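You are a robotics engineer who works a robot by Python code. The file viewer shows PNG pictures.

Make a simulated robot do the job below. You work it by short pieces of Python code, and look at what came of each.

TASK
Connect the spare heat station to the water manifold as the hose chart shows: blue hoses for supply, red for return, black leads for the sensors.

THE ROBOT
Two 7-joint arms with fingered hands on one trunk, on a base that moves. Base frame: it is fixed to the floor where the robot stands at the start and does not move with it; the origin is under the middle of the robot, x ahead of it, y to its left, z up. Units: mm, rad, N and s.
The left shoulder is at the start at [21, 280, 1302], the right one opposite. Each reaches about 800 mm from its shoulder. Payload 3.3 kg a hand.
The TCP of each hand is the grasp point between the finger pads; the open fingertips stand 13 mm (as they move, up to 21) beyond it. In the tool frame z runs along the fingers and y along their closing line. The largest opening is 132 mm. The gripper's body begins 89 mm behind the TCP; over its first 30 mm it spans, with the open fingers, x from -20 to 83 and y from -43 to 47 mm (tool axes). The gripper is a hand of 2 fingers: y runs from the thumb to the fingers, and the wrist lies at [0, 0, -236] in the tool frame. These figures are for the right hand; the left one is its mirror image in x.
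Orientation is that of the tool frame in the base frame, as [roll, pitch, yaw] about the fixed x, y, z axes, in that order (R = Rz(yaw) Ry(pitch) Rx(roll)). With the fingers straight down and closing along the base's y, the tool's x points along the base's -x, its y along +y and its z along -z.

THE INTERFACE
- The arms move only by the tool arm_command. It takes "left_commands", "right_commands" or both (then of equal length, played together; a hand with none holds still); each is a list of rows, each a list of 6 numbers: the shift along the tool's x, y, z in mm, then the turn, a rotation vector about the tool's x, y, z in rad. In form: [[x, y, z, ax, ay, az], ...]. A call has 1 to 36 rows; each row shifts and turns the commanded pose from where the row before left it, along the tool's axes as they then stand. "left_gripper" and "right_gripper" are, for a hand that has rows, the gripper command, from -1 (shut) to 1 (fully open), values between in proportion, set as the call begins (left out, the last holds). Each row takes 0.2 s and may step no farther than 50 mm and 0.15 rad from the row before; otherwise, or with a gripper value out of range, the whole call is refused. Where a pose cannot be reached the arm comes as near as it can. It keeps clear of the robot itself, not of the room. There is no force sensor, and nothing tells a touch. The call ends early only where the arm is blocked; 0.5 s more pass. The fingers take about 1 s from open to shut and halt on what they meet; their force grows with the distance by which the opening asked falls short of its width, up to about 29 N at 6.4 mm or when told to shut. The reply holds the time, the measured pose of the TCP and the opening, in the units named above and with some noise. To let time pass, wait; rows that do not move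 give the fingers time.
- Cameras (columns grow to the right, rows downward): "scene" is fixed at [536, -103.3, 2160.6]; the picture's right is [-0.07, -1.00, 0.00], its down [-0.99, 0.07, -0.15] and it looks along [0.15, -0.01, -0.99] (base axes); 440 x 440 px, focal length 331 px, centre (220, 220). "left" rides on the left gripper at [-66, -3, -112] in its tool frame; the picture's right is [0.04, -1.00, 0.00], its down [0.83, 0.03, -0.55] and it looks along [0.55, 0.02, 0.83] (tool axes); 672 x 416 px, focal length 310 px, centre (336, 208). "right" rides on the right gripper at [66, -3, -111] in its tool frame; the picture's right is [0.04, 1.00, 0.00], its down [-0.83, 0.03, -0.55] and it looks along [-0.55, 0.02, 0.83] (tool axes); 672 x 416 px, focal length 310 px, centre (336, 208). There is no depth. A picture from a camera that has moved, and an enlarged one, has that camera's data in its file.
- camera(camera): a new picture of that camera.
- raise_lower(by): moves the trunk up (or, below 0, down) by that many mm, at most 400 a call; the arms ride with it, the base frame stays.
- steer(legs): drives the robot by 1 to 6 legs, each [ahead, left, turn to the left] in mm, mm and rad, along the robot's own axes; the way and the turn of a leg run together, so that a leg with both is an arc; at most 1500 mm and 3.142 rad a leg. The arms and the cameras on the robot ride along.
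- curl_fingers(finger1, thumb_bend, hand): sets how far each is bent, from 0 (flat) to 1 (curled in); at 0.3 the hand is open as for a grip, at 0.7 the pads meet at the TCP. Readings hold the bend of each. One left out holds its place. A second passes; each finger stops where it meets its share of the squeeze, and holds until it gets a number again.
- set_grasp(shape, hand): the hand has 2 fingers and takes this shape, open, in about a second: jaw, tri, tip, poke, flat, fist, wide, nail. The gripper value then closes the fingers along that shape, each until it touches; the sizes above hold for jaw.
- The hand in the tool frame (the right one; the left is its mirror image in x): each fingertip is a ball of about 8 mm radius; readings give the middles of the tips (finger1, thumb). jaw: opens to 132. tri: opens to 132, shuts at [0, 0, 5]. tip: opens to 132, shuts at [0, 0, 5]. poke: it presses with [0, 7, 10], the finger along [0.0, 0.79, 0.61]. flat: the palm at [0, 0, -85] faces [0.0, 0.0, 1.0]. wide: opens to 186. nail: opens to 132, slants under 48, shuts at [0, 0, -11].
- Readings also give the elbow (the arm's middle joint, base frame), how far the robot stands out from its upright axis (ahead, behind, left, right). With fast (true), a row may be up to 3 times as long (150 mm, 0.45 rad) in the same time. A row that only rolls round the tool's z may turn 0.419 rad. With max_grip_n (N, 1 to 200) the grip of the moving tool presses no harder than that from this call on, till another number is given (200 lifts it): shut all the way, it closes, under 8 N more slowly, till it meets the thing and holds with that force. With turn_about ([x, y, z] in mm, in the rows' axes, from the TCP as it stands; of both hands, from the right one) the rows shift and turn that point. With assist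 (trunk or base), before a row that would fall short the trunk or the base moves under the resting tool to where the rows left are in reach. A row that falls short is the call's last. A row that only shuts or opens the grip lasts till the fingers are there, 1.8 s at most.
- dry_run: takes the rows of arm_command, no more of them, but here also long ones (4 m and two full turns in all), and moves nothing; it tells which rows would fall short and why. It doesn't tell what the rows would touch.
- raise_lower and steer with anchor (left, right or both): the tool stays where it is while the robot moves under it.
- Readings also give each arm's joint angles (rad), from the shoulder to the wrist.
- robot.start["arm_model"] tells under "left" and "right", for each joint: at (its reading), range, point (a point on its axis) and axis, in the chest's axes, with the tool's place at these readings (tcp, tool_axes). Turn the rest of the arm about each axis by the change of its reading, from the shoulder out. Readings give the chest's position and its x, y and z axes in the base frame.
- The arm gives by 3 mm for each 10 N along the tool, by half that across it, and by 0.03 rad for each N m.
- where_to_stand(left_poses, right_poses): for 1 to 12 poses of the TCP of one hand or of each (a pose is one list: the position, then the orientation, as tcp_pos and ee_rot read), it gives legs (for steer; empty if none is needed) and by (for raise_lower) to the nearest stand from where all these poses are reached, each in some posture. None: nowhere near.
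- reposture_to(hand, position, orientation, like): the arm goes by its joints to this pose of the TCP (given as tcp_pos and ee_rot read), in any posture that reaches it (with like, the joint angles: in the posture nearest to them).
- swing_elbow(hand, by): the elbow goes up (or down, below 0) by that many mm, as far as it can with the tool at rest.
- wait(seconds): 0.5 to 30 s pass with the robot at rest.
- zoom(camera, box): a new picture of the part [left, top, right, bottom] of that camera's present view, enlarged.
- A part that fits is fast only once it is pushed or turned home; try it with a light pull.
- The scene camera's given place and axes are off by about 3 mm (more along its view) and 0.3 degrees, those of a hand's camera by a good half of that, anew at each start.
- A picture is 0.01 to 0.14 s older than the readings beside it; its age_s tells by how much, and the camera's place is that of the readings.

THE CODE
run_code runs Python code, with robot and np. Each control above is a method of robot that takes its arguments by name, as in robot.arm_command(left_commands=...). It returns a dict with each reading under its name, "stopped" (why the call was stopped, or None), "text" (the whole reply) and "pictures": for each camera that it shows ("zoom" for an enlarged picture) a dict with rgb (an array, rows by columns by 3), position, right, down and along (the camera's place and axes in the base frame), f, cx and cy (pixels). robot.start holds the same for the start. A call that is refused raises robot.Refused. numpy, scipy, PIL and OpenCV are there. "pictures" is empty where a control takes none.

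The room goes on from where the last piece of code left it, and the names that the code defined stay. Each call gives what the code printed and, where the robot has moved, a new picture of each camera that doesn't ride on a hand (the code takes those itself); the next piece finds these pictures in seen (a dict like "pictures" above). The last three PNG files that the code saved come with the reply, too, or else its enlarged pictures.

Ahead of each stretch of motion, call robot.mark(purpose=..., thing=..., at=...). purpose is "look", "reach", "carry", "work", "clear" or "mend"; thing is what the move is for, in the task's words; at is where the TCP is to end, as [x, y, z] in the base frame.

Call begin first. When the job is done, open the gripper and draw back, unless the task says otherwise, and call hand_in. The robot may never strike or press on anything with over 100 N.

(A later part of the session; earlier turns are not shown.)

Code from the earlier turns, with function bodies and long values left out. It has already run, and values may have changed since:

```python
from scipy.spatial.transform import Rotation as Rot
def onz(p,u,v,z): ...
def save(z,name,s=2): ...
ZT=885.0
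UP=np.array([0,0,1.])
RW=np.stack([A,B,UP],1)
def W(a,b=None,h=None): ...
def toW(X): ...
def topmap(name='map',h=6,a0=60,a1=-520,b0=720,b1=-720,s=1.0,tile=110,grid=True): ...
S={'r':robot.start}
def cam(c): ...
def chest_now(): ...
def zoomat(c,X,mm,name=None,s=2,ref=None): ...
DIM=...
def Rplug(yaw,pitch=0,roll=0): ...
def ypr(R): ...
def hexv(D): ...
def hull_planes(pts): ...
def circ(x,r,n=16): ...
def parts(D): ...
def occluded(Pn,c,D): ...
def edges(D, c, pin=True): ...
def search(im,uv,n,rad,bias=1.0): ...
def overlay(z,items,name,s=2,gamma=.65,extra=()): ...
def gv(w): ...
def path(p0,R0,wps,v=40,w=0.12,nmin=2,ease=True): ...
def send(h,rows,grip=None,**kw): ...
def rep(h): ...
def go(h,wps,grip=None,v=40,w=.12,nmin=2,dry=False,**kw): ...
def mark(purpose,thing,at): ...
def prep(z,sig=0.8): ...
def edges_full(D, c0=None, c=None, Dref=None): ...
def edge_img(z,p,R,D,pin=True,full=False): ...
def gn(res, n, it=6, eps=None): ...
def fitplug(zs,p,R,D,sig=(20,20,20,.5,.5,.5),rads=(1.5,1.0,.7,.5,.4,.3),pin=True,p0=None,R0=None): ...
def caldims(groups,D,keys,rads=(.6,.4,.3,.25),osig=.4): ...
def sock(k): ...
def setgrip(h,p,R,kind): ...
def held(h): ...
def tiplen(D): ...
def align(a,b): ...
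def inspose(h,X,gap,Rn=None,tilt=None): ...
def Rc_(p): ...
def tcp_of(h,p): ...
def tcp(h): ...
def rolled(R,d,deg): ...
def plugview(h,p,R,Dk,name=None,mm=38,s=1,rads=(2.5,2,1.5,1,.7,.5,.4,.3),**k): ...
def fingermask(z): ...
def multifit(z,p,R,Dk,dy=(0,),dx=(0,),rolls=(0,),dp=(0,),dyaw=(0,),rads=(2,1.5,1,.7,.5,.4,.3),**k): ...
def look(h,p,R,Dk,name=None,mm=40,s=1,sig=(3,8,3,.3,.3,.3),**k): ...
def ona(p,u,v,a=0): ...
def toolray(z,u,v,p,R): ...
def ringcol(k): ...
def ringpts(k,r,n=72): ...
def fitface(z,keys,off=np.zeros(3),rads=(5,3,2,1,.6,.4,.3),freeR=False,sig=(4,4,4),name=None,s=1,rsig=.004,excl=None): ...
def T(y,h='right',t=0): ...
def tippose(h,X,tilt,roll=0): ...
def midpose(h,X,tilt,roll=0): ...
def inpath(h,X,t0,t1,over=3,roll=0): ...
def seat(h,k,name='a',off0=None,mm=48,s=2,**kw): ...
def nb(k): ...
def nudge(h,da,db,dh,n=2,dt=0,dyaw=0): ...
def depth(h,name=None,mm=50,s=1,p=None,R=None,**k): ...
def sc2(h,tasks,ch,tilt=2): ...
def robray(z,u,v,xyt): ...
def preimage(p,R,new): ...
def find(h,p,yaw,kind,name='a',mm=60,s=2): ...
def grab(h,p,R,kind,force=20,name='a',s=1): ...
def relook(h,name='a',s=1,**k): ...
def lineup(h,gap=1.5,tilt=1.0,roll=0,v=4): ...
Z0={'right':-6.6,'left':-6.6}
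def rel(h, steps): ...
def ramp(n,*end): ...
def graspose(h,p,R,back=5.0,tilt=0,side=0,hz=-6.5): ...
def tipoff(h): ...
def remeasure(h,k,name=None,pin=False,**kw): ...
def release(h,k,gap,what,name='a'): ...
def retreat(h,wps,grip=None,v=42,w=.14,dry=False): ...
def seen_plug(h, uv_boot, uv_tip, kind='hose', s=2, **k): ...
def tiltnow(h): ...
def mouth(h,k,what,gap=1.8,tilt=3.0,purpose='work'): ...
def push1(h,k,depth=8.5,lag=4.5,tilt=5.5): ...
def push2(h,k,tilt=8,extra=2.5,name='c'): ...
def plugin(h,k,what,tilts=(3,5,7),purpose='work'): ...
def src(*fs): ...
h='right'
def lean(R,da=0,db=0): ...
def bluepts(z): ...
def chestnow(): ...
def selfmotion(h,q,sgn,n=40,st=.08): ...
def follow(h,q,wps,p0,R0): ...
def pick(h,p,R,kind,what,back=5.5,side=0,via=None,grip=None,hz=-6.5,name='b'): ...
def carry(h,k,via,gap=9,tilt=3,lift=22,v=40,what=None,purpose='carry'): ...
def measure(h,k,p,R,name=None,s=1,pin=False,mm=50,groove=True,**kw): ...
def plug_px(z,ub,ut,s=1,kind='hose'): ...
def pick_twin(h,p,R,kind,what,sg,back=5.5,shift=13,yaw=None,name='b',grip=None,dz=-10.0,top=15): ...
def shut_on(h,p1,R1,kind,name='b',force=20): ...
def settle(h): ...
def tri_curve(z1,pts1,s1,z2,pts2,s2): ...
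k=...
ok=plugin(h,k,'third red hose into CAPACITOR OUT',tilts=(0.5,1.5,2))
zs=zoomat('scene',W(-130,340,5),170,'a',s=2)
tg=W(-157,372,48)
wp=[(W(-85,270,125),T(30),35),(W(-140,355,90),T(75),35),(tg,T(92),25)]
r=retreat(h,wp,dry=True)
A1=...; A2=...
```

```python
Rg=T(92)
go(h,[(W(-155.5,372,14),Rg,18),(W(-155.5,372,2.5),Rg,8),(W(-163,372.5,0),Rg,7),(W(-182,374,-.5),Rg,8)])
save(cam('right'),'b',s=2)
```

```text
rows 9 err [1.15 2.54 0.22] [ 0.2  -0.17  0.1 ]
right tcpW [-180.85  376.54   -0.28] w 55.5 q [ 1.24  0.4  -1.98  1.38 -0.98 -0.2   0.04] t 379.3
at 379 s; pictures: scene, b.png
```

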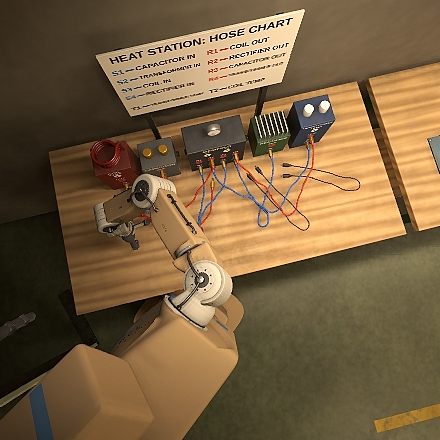

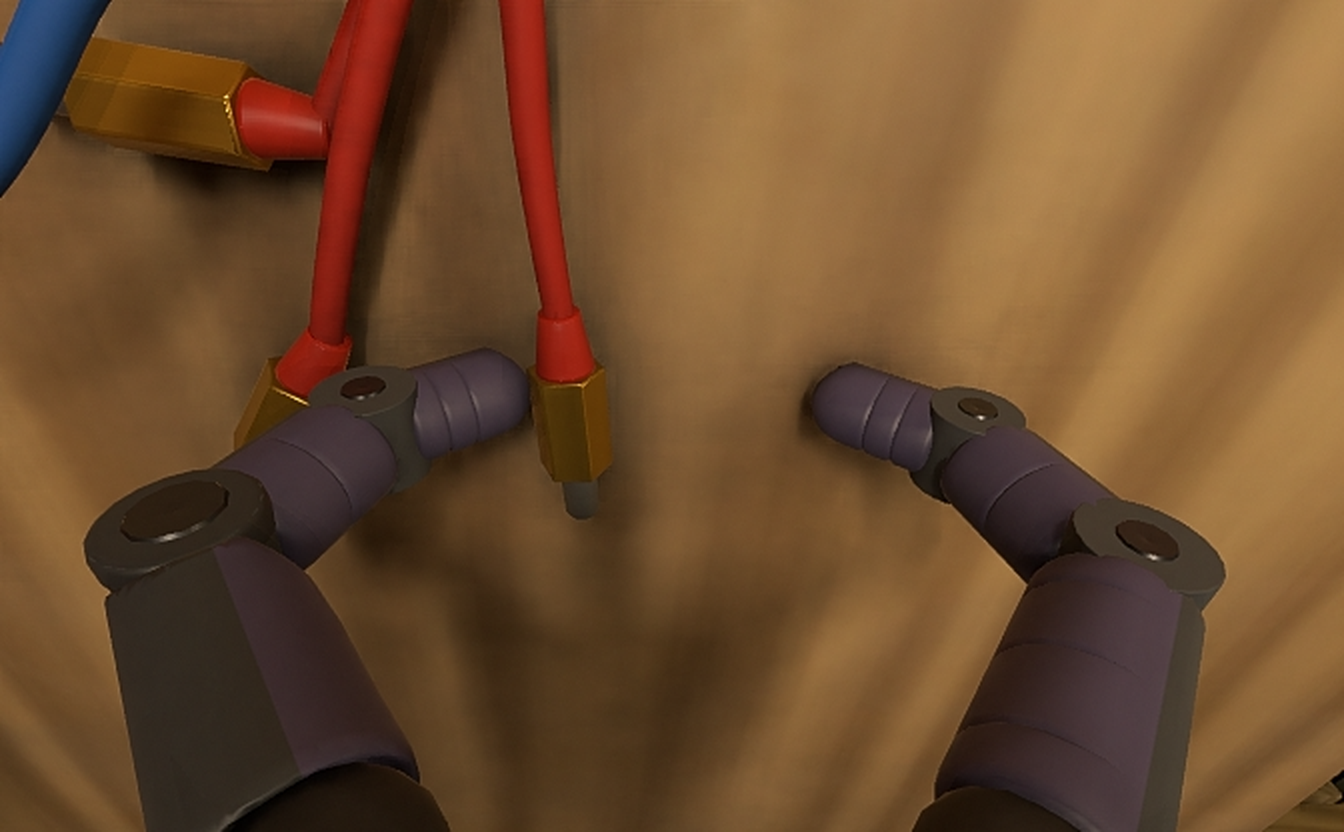

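```python
p,R,q=seen_plug(h,(560,312),(581,512),name=None)
if q>.42:
    pg,Rg=graspose(h,p,R,back=6,side=2.5,hz=-1)
    go(h,[(pg,Rg,10)],grip=23,nmin=2)
    p,R,q=look(h,p,R,DIM['hose'],'a',mm=56,dy=(-2,2,6),dyaw=(-6,0,6))
    if q>.42:
        pg,Rg=graspose(h,p,R,back=6,side=1.5,hz=toW(p)[2]-10.3)
        go(h,[(pg,Rg,5)],nmin=2)
        p1,R1,q=look(h,p,R,DIM['hose'],'a',mm=48,dy=(-1.5,1.5));pt,Rt=tcp(h);l=Rt.T@(p1-pt)
        if l[2]<-8.5 and q>.4: res=shut_on(h,p1,R1,'hose')
```

```text
found [-160.13  385.34    2.51] [95.29  1.03 -0.54] q 0.56
rows 4 err [-0.71 -0.29 -0.47] [0.08 0.31 0.  ]
right tcpW [-163.28  378.81   -1.47] w 22.4 q [ 1.26  0.39 -2.    1.29 -0.97 -0.14 -0.07] t 380.6
plug [-166.72  383.97    3.14] [101.82  -0.56  -1.55] q 0.62 in tool [-5.47  2.97 -4.58]
rows 3 err [-0.59 -0.68  1.05] [ 0.07  0.04 -0.19]
right tcpW [-168.04  377.01   -6.11] w 22.4 q [ 1.25  0.38 -2.02  1.3  -0.95 -0.14 -0.16] t 381.5
plug [-167.56  383.16    3.7 ] [101.84  -0.72  -1.84] q 0.64 in tool [-5.95 -1.7  -9.81]
plug [-165.47  383.26    3.78] [101.2   -3.01 -36.57] q 0.56 in tool [ -5.78  -1.22 -11.56]
right tcpW [-165.52  377.35   -7.78] w 10.7 q [ 1.25  0.38 -2.02  1.29 -0.94 -0.14 -0.17] t 382.7
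at 383 s; pictures: scene, a.png, b.png
```

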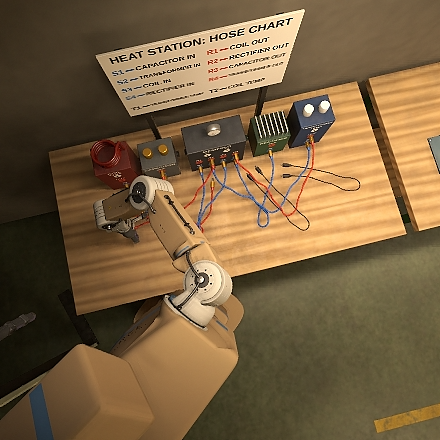

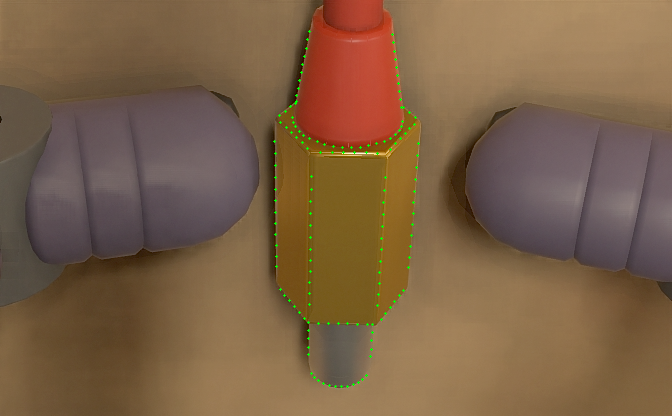

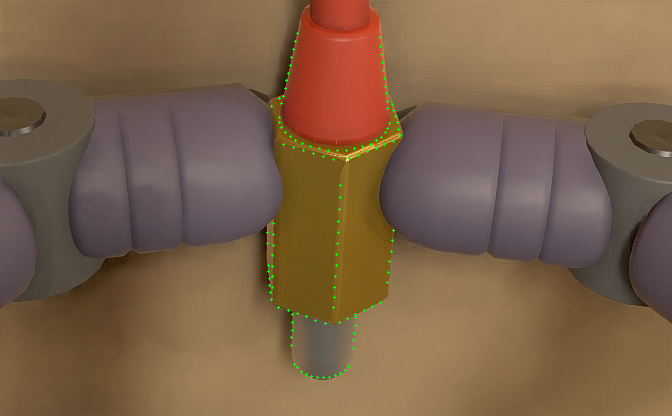

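```python
k='coilOUT'
res=carry(h,k,[(W(-142,372,66),T(65,h,1),30),(W(-102,362,94),T(22,h,2),30)],tilt=3,what='fourth red hose to COIL OUT');print(Z0)
if res is not None and S['q']>.4:
    ok=plugin(h,k,'fourth red hose into COIL OUT',tilts=(3,4.5,6));print(ok)
```

```text
19 every row is in reach
right fingertips at the last pose, as now bent (base frame): [[841.0, 240.0, 978.0], [845.0, 216.0, 977.0]]
rows 19 err [-0.63  1.49  0.19] [-0.22 -0.01  0.43]
right tcpW [-35.82 362.01  79.99] w 8.4 q [ 1.34  0.47 -1.7   0.96 -1.24 -0.09  1.15] t 386.9
plug [-30.41 363.    91.99] [ 3.49  8.39 16.4 ] q 0.6 in tool [ -6.03   0.9  -11.7 ]
fingers [[0.9, 12.3, -11.5], [0.6, -11.4, -13.0]]
face coilOUT off [ 5.14  1.7  -4.01] rot [ 0.04  0.01 -0.02] Ro 12.6 n 101 inl 1.0
plug [-30.7  362.99  92.46] [ 3.47  6.73 16.36] q 0.48 in tool [ -5.77   0.89 -12.19]
>> tip-hole [-9.97  4.35  3.99] ypr [ 3.47  6.73 16.36] hexfront [-23.5    3.53   2.39] gap(on axis) 21.26 x in tool -6.14
{'right': -11.202450415772894, 'left': -6.6}
face coilOUT off [ 5.19  2.29 -4.42] rot [ 0.07  0.08 -0.04] Ro 12.6 n 101 inl 0.99
plug [-24.31 359.76  89.1 ] [-0.12  7.39 18.07] q 0.59 in tool [ -5.04   0.76 -13.01]
>> tip-hole [-3.84 -1.08  1.6 ] ypr [-0.12  7.39 18.07] hexfront [-17.38  -1.05  -0.15] gap(on axis) 17.52 x in tool -5.21
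tilt 2.8
CHECK mouth
False
at 388 s; pictures: scene, a.png
```

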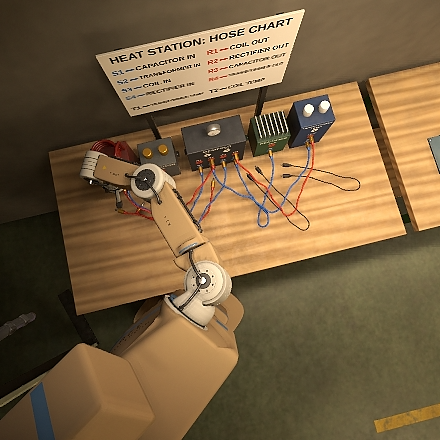

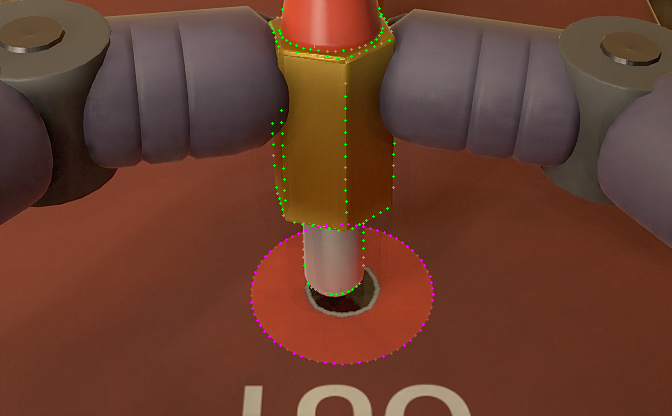

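```python
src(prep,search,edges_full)
pp,RR=held(h);pt,Rt=tcp(h)
z=zoomat(h,pp,46);z['mask']=fingermask(z)
for dz in(-2,0,2):
  for dp in(-4,0,4):
    d=pp-z['position'];p1,R1,q1=fitplug(z,pp+d*dz/(Rt.T@d)[2],RR@Rot.from_euler('y',-dp,degrees=True).as_matrix(),DIM['hose'],sig=(6,8,6,.3,.3,.3),rads=(1,.7,.5,.4,.3,.25));print(Rt.T@(p1-pt),ypr(R1),q1)
overlay(z,[(pp,RR,DIM['hose'])],'a',s=2);
```

```text
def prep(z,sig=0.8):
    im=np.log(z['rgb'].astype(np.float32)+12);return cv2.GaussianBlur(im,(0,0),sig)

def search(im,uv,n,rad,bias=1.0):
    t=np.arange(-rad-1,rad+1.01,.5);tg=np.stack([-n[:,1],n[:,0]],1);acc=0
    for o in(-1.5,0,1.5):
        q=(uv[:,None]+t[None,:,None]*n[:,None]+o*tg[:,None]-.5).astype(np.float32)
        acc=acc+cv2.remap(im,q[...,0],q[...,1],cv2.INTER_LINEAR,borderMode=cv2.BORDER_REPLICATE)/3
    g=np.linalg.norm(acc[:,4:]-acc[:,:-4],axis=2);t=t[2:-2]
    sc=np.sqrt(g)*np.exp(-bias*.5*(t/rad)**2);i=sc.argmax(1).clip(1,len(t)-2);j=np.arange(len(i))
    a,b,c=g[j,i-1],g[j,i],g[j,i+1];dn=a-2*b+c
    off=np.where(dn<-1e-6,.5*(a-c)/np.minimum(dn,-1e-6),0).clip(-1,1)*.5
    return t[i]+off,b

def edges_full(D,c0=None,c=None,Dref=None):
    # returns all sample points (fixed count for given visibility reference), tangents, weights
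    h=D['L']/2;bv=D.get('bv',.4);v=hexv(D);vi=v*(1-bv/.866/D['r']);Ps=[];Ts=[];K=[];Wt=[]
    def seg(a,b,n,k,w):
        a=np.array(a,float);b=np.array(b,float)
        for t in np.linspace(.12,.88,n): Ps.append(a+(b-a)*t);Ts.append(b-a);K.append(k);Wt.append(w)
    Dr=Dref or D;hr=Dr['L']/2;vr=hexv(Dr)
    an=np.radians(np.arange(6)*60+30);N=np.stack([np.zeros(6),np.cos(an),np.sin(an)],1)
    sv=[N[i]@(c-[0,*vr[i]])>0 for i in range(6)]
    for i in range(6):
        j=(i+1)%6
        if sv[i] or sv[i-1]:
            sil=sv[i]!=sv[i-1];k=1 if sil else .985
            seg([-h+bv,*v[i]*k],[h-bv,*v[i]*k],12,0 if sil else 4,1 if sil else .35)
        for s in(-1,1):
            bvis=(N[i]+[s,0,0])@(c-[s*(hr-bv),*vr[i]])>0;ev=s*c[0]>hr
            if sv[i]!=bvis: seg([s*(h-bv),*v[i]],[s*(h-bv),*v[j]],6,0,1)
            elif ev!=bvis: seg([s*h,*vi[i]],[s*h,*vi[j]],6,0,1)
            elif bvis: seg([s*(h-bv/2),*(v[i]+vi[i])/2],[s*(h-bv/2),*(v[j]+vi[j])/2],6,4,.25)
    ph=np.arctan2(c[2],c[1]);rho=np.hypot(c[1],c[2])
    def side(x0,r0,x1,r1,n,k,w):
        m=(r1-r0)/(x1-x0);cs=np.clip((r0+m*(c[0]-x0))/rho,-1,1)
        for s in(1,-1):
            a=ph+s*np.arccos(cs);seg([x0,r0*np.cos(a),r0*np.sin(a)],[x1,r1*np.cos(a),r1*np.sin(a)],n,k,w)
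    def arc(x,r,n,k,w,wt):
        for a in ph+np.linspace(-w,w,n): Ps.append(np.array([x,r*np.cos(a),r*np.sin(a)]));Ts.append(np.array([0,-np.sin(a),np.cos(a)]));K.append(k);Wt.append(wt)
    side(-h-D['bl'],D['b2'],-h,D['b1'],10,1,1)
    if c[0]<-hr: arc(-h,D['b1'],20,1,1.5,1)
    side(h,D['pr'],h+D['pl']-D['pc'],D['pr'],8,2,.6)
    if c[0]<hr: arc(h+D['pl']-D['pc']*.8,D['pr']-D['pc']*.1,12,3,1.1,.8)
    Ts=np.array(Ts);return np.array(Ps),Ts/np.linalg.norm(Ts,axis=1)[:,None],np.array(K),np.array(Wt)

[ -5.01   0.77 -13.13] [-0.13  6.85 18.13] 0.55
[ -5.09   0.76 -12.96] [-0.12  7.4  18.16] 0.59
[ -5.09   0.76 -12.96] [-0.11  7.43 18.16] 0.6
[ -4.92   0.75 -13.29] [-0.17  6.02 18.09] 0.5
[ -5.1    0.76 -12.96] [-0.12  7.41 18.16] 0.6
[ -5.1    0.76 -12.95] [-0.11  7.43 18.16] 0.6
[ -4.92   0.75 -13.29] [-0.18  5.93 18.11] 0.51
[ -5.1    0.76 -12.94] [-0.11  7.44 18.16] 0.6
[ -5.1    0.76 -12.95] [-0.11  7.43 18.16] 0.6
at 388 s; pictures: a.png
```

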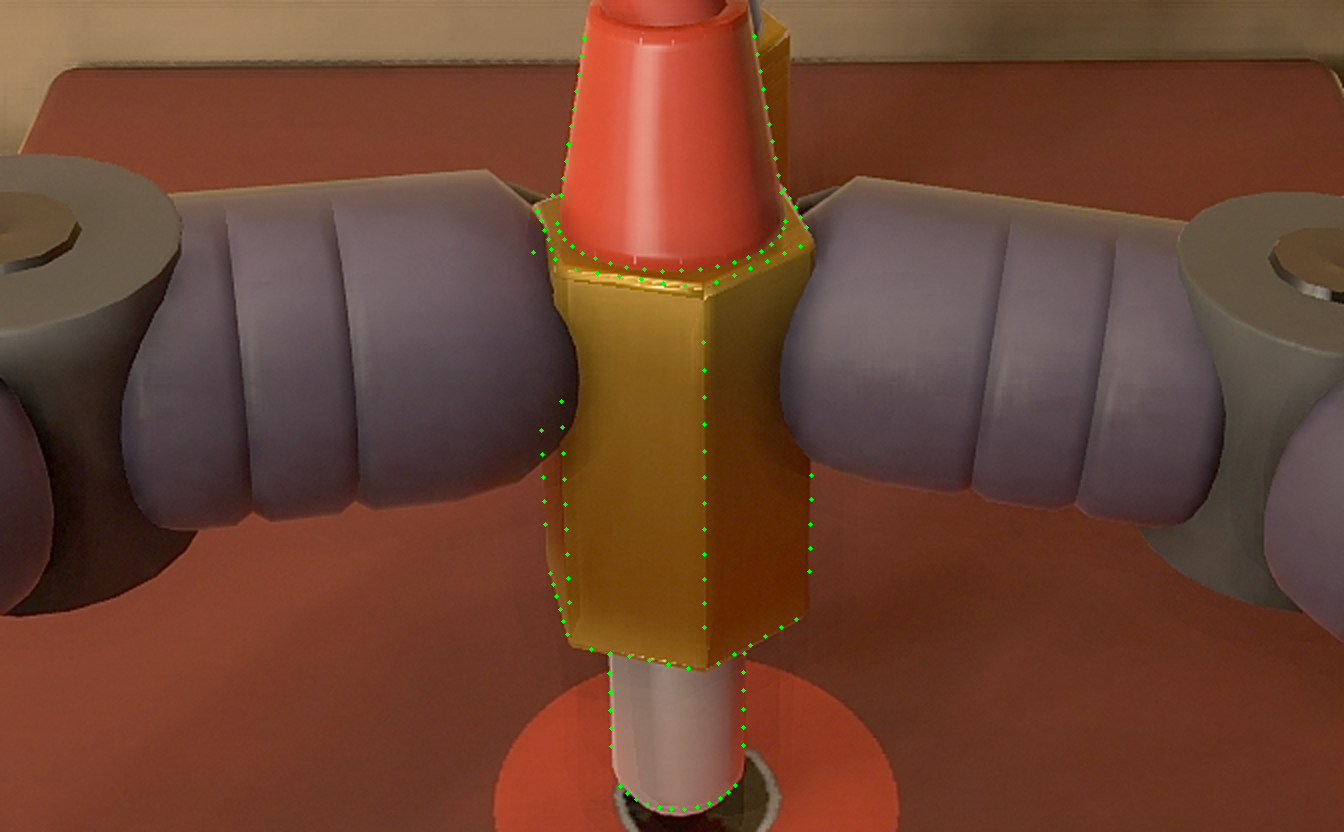

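```python
push1(h,k,tilt=4.5)
if S['gap']<8 and S['q']>.35: push2(h,k,tilt=6)
```

```text
face coilOUT off [ 5.73  1.5  -4.44] rot [ 0.03 -0.06 -0.06] Ro 12.6 n 133 inl 1.0
plug [-11.96 360.06  90.15] [-0.09  1.9  20.78] q 0.63 in tool [ -4.29   0.4  -12.24]
>> tip-hole [8.25 0.02 0.13] ypr [-0.09  1.9  20.78] hexfront [-5.39  0.04 -0.32] gap(on axis) 5.7 x in tool -4.53
lag 4.7 tilt 4.4
face coilOUT off [ 5.59  1.53 -4.21] rot [ 0.11 -0.03 -0.04] Ro 12.6 n 122 inl 0.99
plug [ -7.68 359.62  90.83] [ 1.22  1.17 22.9 ] q 0.63 in tool [ -1.46   0.12 -11.79]
>> tip-hole [12.61  0.14  0.33] ypr [ 1.22  1.17 22.9 ] hexfront [-1.04 -0.15  0.05] gap(on axis) 0.98 x in tool -1.63
lag 8.6 tilt 6.1
right tcpW [ -7.89 359.5   78.95] w 6.0 q [ 1.34  0.43 -1.72  0.82 -1.2  -0.09  1.12] t 391.1
at 391 s; pictures: scene, b.png, c.png
```

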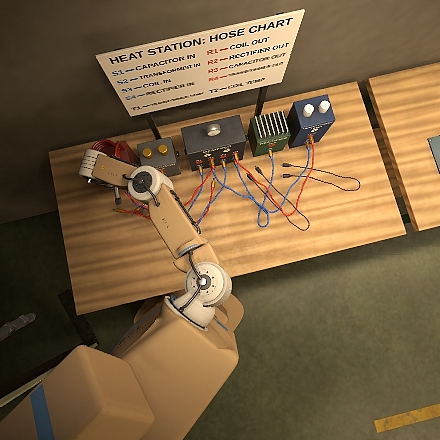

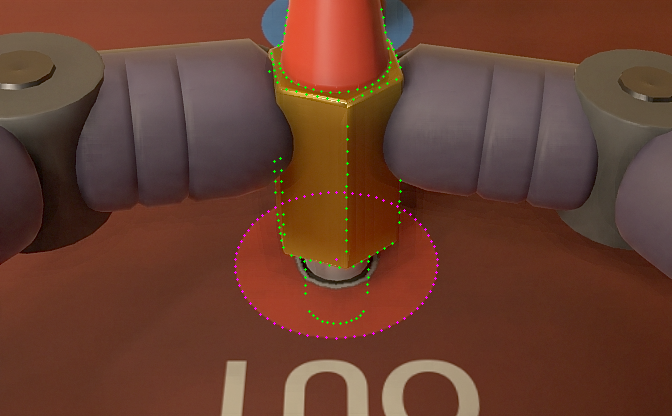

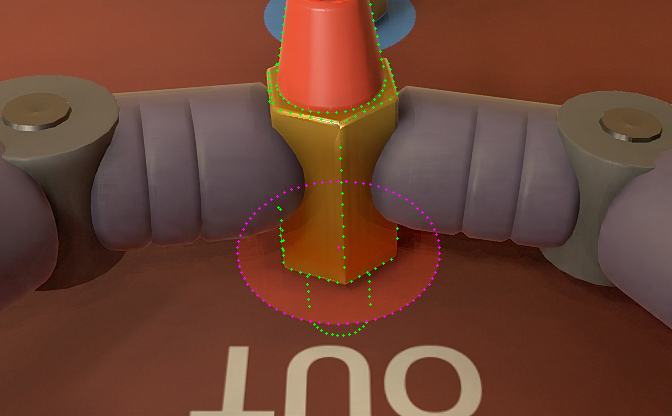

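```python
send(h,rel(h,[(-1.0,1.2,0.5,0,0),(0.8,1.2,0.5,0.3,0),(2.0,1.2,0.5,0.5,0)]),grip=0,max_grip_n=200)
remeasure(h,k,'b',dx=(0,-1.5));rep(h)
```

```text
face coilOUT off [ 6.26  2.26 -3.95] rot [ 0.13 -0.13 -0.06] Ro 12.6 n 122 inl 1.0
plug [ -6.2  360.77  91.47] [ 0.02  0.42 23.3 ] q 0.62 in tool [ -1.29  -0.11 -11.85]
>> tip-hole [13.52  0.01  0.29] ypr [ 0.02  0.42 23.3 ] hexfront [-0.13  0.01  0.19] gap(on axis) -0.06 x in tool -1.53
right tcpW [ -6.17 360.88  79.55] w 5.7 q [ 1.34  0.43 -1.72  0.81 -1.2  -0.08  1.11] t 392.0
at 392 s; pictures: scene, b.png
```

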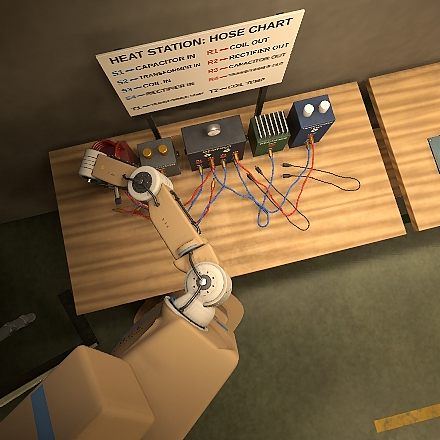

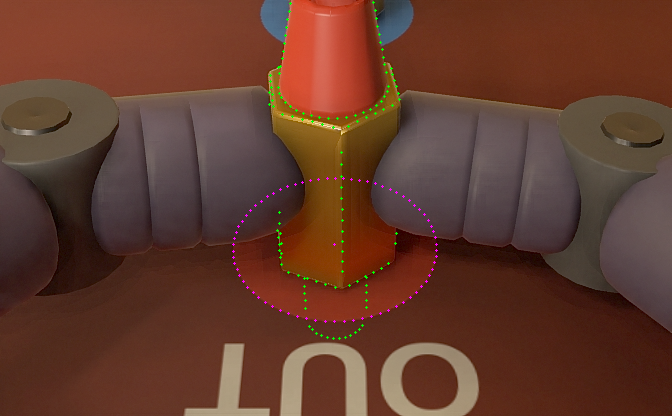

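```python
S['lag']=8.5
release(h,k,26,'fourth red hose at COIL OUT',name=None)
zs=zoomat('scene',W(-150,300,5),260,'a',s=2);save(cam(h),'b',s=1.5)
```

```text
face coilOUT off [ 5.7   2.61 -3.15] rot [ 0.02  0.   -0.04] Ro 12.6 n 143 inl 1.0
plug [ -7.13 361.03  92.77] [ 0.26 -1.57 23.63] q 0.56 in tool [ -2.44  -0.2  -11.26]
>> tip-hole [12.87  0.04  0.21] ypr [ 0.26 -1.57 23.63] hexfront [-0.78 -0.02  0.59] gap(on axis) 0.2 x in tool -2.44
right tcpW [ -8.23 361.28  81.3 ] w 26.9 q [ 1.34  0.45 -1.71  0.87 -1.21 -0.12  1.15] t 394.0
at 394 s; pictures: scene, a.png, b.png
```

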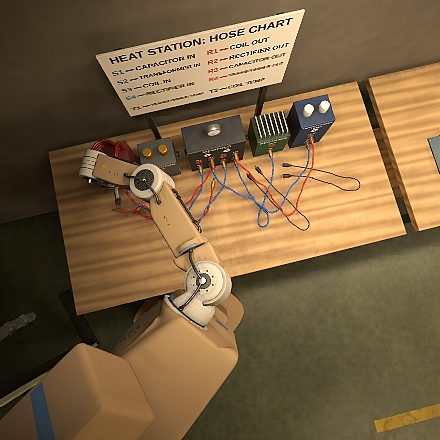

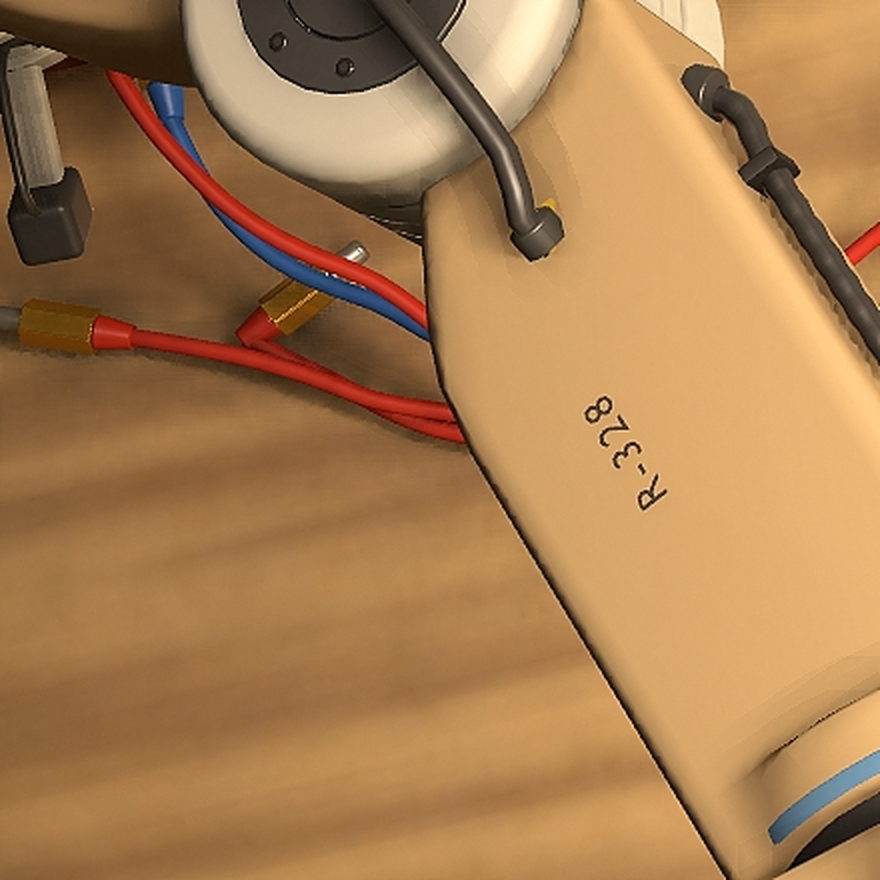

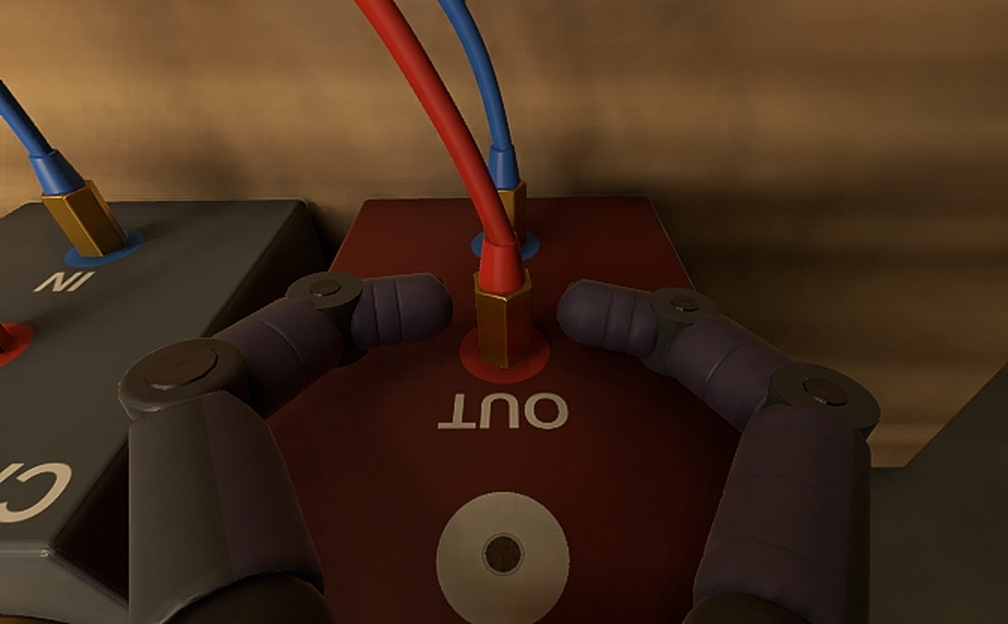

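```python
a_=onz(zs,134/2,338/2,ZT+3.5);b_=onz(zs,57/2,326/2,ZT+3.5);d=(b_-a_)@RW;yaw=np.degrees(np.arctan2(d[1],d[0]));p0=b_;print(toW(p0),yaw)
pg,Rg=graspose(h,p0,Rplug(yaw))
wp=[(W(-75,395,105),T(28),30),(pg+UP*45,Rg,25)]
r=retreat(h,wp,dry=True)
if 'every row' in r['text']:
    mark('reach','fourth red hose, second plug',pg)
    retreat(h,wp)
    save(cam('right'),'b',s=1.5)
    p,R,q=find(h,p0,yaw,'hose',name='a',s=1)
    topmap('map',a0=20,a1=-380,b0=450,b1=-50,s=2.8,tile=74,grid=False)
```

```text
[-83.43 415.18   3.5 ] 67.20674473231294
13 every row is in reach
right fingertips at the last pose, as now bent (base frame): [[765.0, 274.0, 933.0], [807.0, 264.0, 933.0]]
rows 13 err [-0.02 -0.76 -0.74] [ 0.18 -0.18  0.05]
right tcpW [-85.84 410.01  37.76] w 26.8 q [ 1.32  0.27 -1.97  0.86 -1.05  0.1   0.16] t 397.1
found [-79.67 416.22   2.73] [67.47  0.7   1.31] q 0.62
at 397 s; pictures: scene, b.png, a.png, map.png
```

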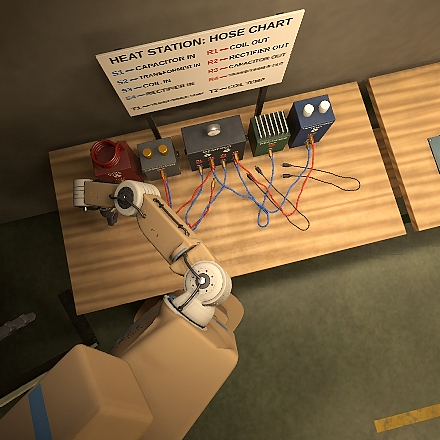

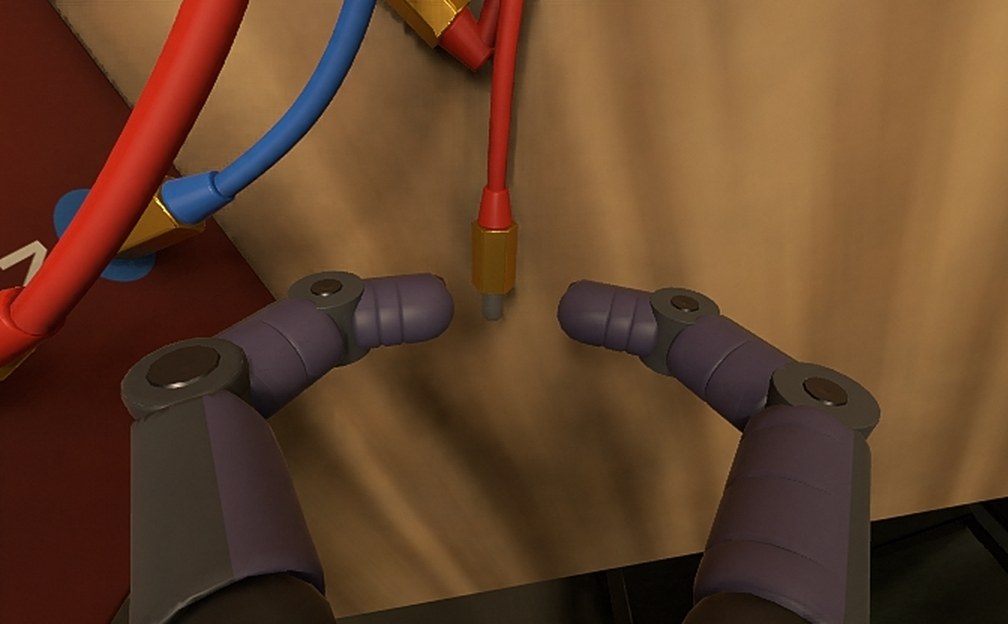

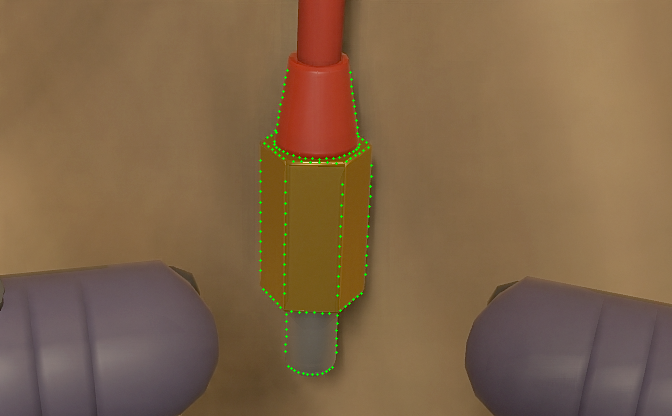

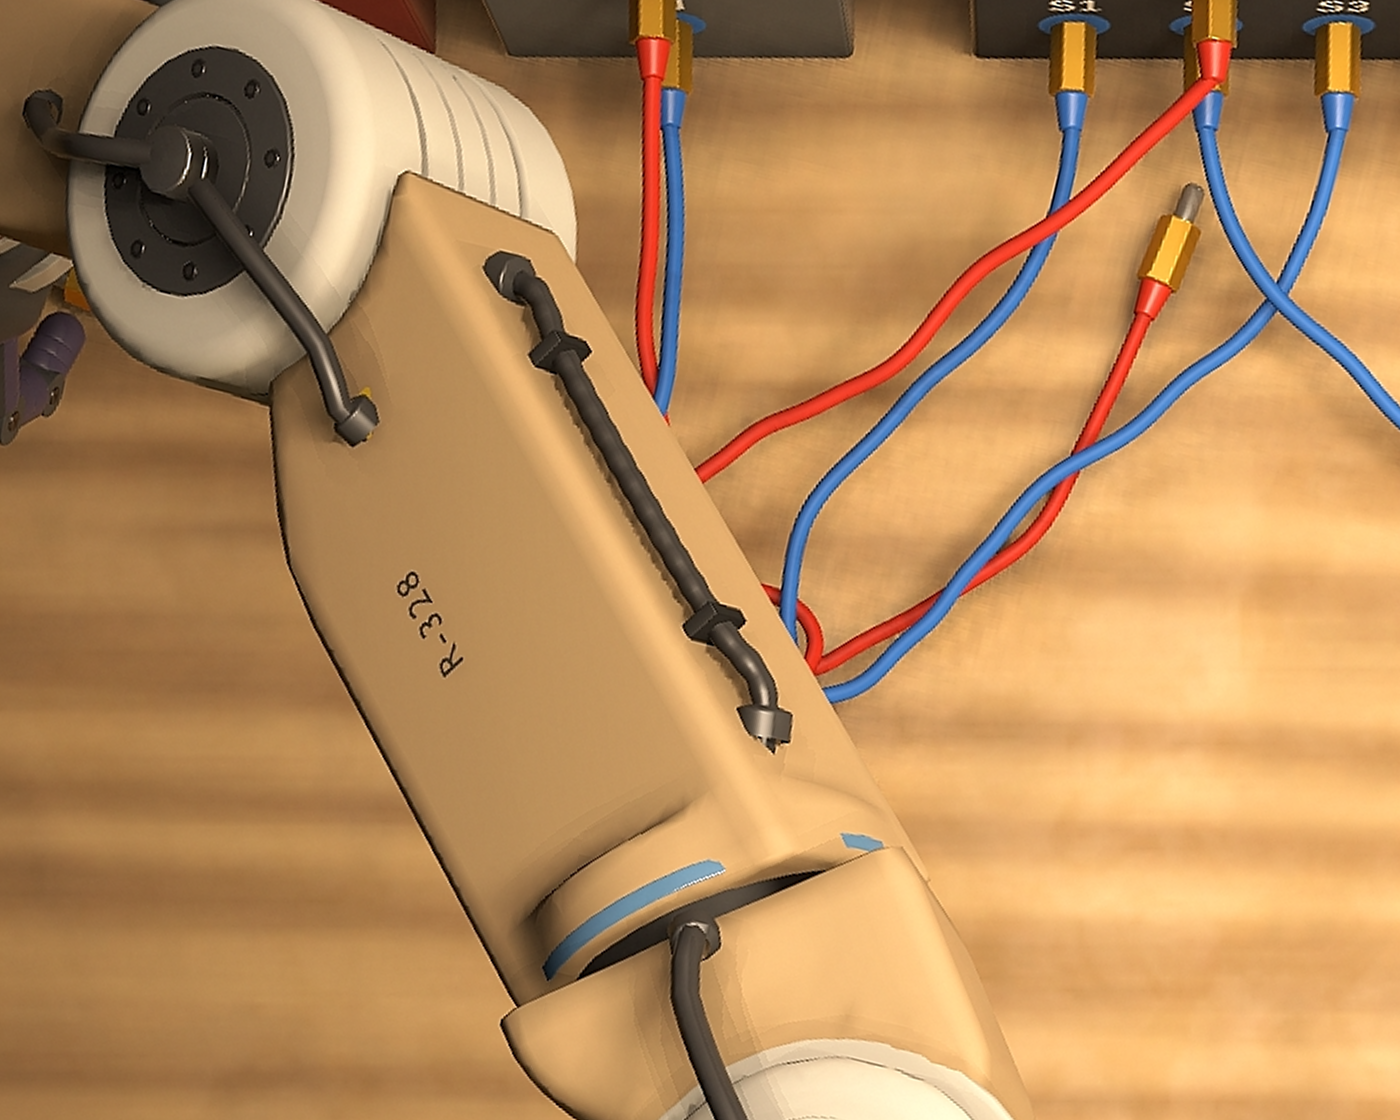

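```python
res=pick(h,p,R,'hose','fourth red hose, second plug',back=6,hz=toW(p)[2]-9.5)
if res is not None and res[2]>.42 and S['r']['right_grip_width']>5:
    k='R1'
    res=carry(h,k,[(W(-135,375,70),T(58),30),(W(-165,270,118),T(30,h,1),35),(W(-140,130,128),T(5,h,2),35),(W(-100,58,112),T(-2,h,2),28)],lift=18,tilt=2,what='fourth red hose to R1');print(Z0)
    save(cam(h),'c',s=1.5)
```

```text
rows 5 err [-0.35  1.3   0.22] [-0.28  0.12 -0.09]
right tcpW [-82.78 412.16  -6.55] w 26.8 q [ 1.21  0.09 -2.13  0.49 -0.95  0.3   0.09] t 398.7
plug [-81.19 416.58   3.51] [67.46  0.84 -0.59] q 0.65 in tool [ -4.64   0.23 -10.08]
plug [-78.49 415.51   2.74] [67.   -0.7   8.96] q 0.51 in tool [-4.75 -1.82 -9.65]
right tcpW [-82.   411.78  -6.89] w 9.2 q [ 1.22  0.1  -2.12  0.52 -0.96  0.28  0.1 ] t 400.2
20 every row is in reach
right fingertips at the last pose, as now bent (base frame): [[893.0, -47.0, 977.0], [898.0, -70.0, 977.0]]
rows 20 err [-1.63 -2.65 -1.49] [ 0.19 -0.19  0.07]
right tcpW [-36.06  68.97  80.81] w 6.0 q [ 1.34  1.34 -1.87  1.51 -1.02 -0.05  0.84] t 404.7
plug [-32.1   67.87  87.96] [-0.51  4.76  2.12] q 0.56 in tool [-4.23 -1.08 -7.  ]
fingers [[0.0, 11.3, -11.3], [0.5, -13.4, -10.2]]
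face R1 off [ 4.66 -0.52 -4.17] rot [-0.21  0.07 -0.43] Ro 12.6 n 146 inl 0.92
plug [-30.69  67.92  86.3 ] [-0.69  6.35  1.52] q 0.56 in tool [-5.58 -1.04 -5.29]
>> tip-hole [-10.72  -0.89  -0.43] ypr [-0.69  6.35  1.52] hexfront [-24.29  -0.73  -1.94] gap(on axis) 25.95 x in tool -4.71
{'right': -6.4, 'left': -6.6}
at 405 s; pictures: scene, b.png, a.png, c.png
```

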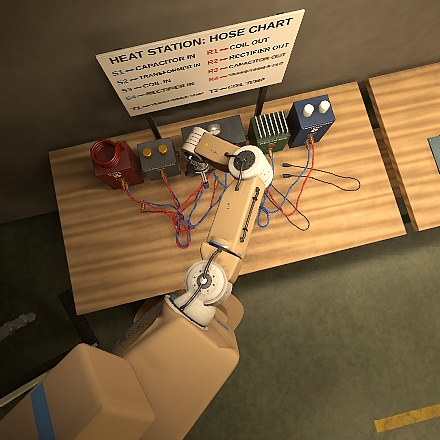

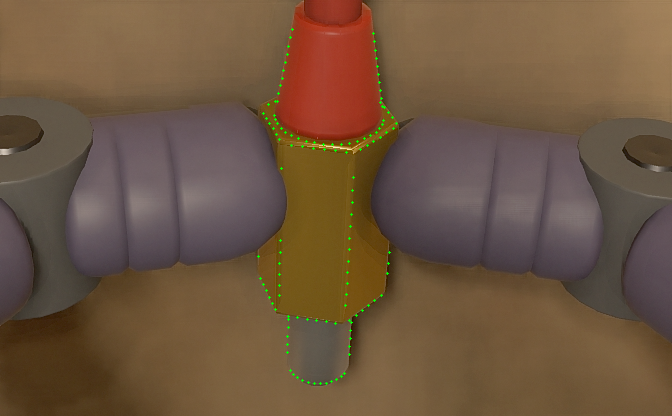

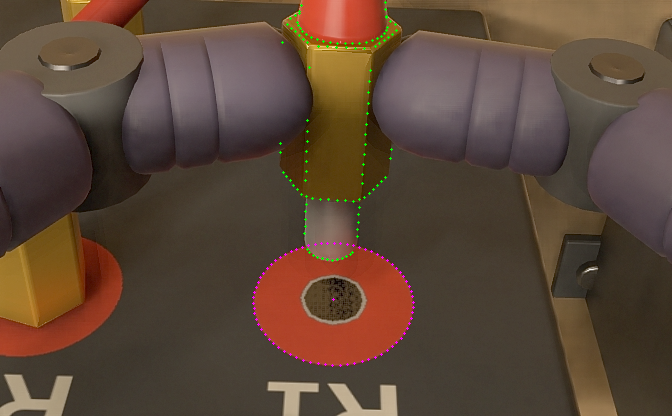

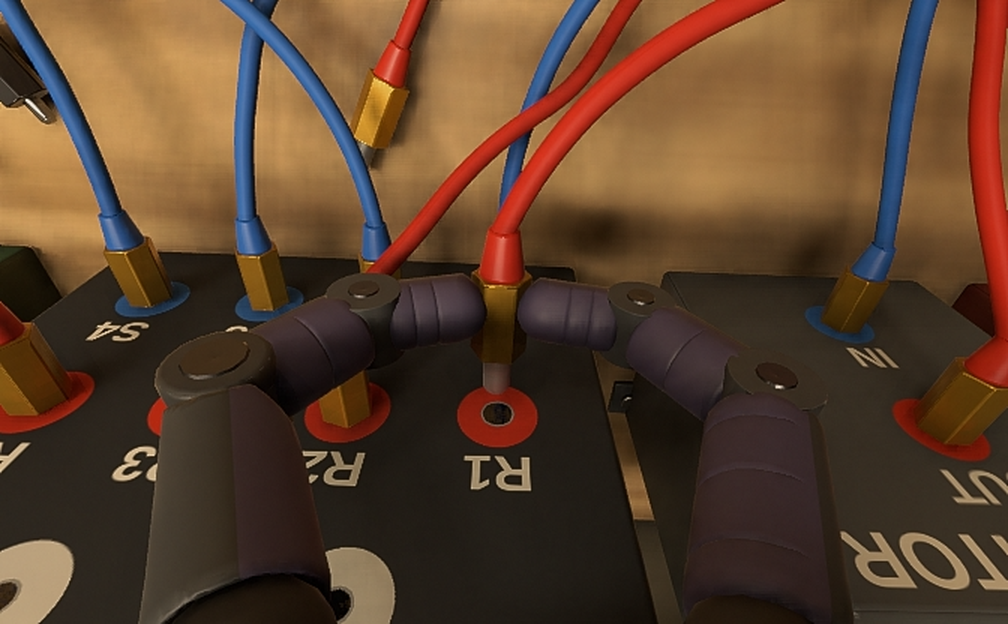

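```python
Z0[h]=-6.8;remeasure(h,k,None,pin=True,dp=(0,-4),dx=(0,1))
ok=plugin(h,k,'fourth red hose into R1',tilts=(1,2.5,4));print(ok)
```

```text
face R1 off [ 4.65 -0.52 -4.16] rot [-0.21  0.06 -0.43] Ro 12.6 n 146 inl 0.92
plug [-31.86  67.86  87.67] [-0.51  5.05  1.77] q 0.54 in tool [-4.47 -1.09 -6.7 ]
>> tip-hole [-10.92  -0.84  -0.88] ypr [-0.51  5.05  1.77] hexfront [-24.52  -0.72  -2.08] gap(on axis) 26.3 x in tool -4.45
face R1 off [ 5.17  0.43 -3.37] rot [-0.22  0.05 -0.27] Ro 12.6 n 139 inl 0.96
plug [-22.87  68.11  90.02] [-0.1   3.25  2.28] q 0.57 in tool [-4.04 -1.03 -7.26]
>> tip-hole [-2.23 -1.36 -0.36] ypr [-0.1   3.25  2.28] hexfront [-15.86  -1.33  -1.14] gap(on axis) 16.78 x in tool -4.18
tilt 0.8
CHECK mouth
False
at 406 s; pictures: scene, a.png
```

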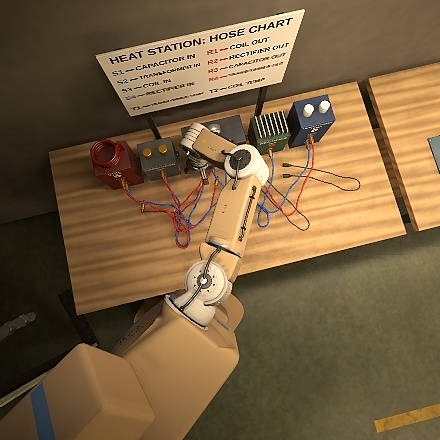

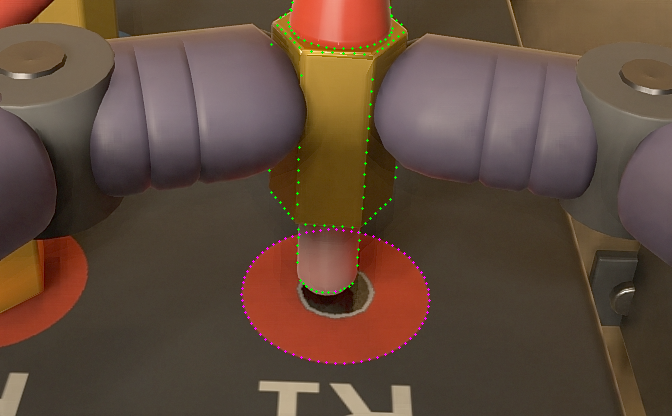

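```python
def finish(h,k,name='c'):
    # straighten and close the last fraction of a millimetre
    y=ypr(S['plug'][1]);db=float(np.clip(y[0],-1.3,1.3));dh=float(np.clip(y[1]*.5,-1,1.3));e=S['gap']+.8
    send(h,rel(h,[(-1.0,db,dh,0,0),(e*.4,db,dh,0,0),(e,db,dh,0,0)]),grip=0,max_grip_n=200)
    remeasure(h,k,name,dx=(0,-1.5));rep(h)
push1(h,k,tilt=2.5)
if S['gap']<8 and S['q']>.35:
    push2(h,k,tilt=4)
    if .5<S['gap']<2: finish(h,k,'a')
```

```text
face R1 off [ 4.91 -0.53 -4.24] rot [-0.13  0.19 -0.21] Ro 12.6 n 159 inl 0.95
plug [-13.11  68.58  91.01] [-0.41  0.96  2.  ] q 0.54 in tool [-3.55 -1.13 -7.49]
>> tip-hole [ 7.94 -0.07  0.31] ypr [-0.41  0.96  2.  ] hexfront [-5.72  0.03  0.08] gap(on axis) 5.65 x in tool -3.8
lag 5.1 tilt 1.8
face R1 off [ 5.44 -0.26 -3.83] rot [-0.18  0.25 -0.26] Ro 12.6 n 155 inl 0.98
plug [-7.58 68.76 91.76] [-0.57  0.8   1.24] q 0.64 in tool [-2.79 -0.95 -7.22]
>> tip-hole [12.93 -0.23  0.62] ypr [-0.57  0.8   1.24] hexfront [-0.72 -0.09  0.43] gap(on axis) 0.34 x in tool -3.02
lag 8.2 tilt 4.0
right tcpW [-9.87 69.66 84.36] w 5.5 q [ 1.35  1.29 -1.86  1.4  -1.01 -0.03  0.78] t 408.1
at 408 s; pictures: scene, b.png, c.png
```

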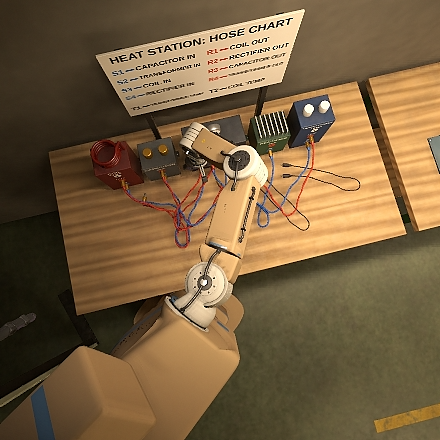

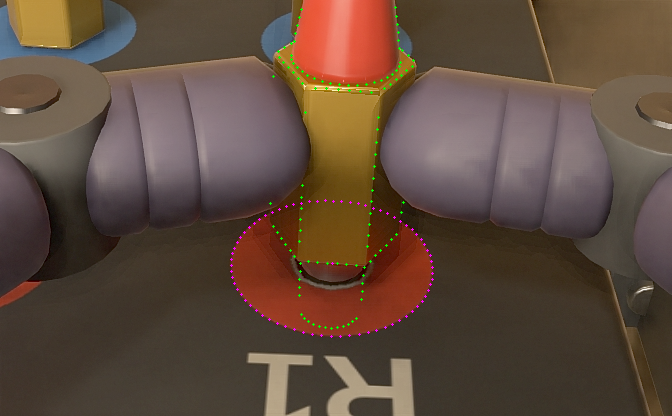

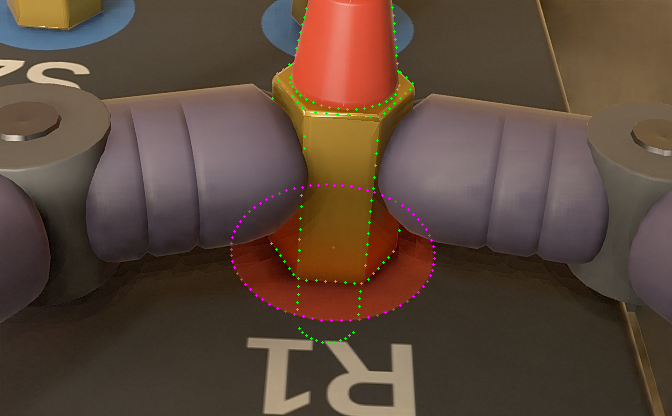

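```python
release(h,k,18,'fourth red hose at R1',name=None)
topmap('map',a0=20,a1=-380,b0=450,b1=-50,s=2.8,tile=74,grid=False)
```

```text
face R1 off [ 5.18 -0.85 -4.46] rot [-0.1   0.13 -0.15] Ro 12.6 n 168 inl 0.98
plug [-7.34 68.7  90.63] [-1.72 -0.26  0.92] q 0.56 in tool [-3.42 -1.56 -5.19]
>> tip-hole [13.17 -0.22 -0.02] ypr [-1.72 -0.26  0.92] hexfront [-0.48  0.19  0.04] gap(on axis) 0.44 x in tool -3.42
right tcpW [-10.34  70.22  85.17] w 16.9 q [ 1.35  1.31 -1.85  1.44 -1.01 -0.06  0.79] t 409.9
at 410 s; pictures: scene, map.png
```

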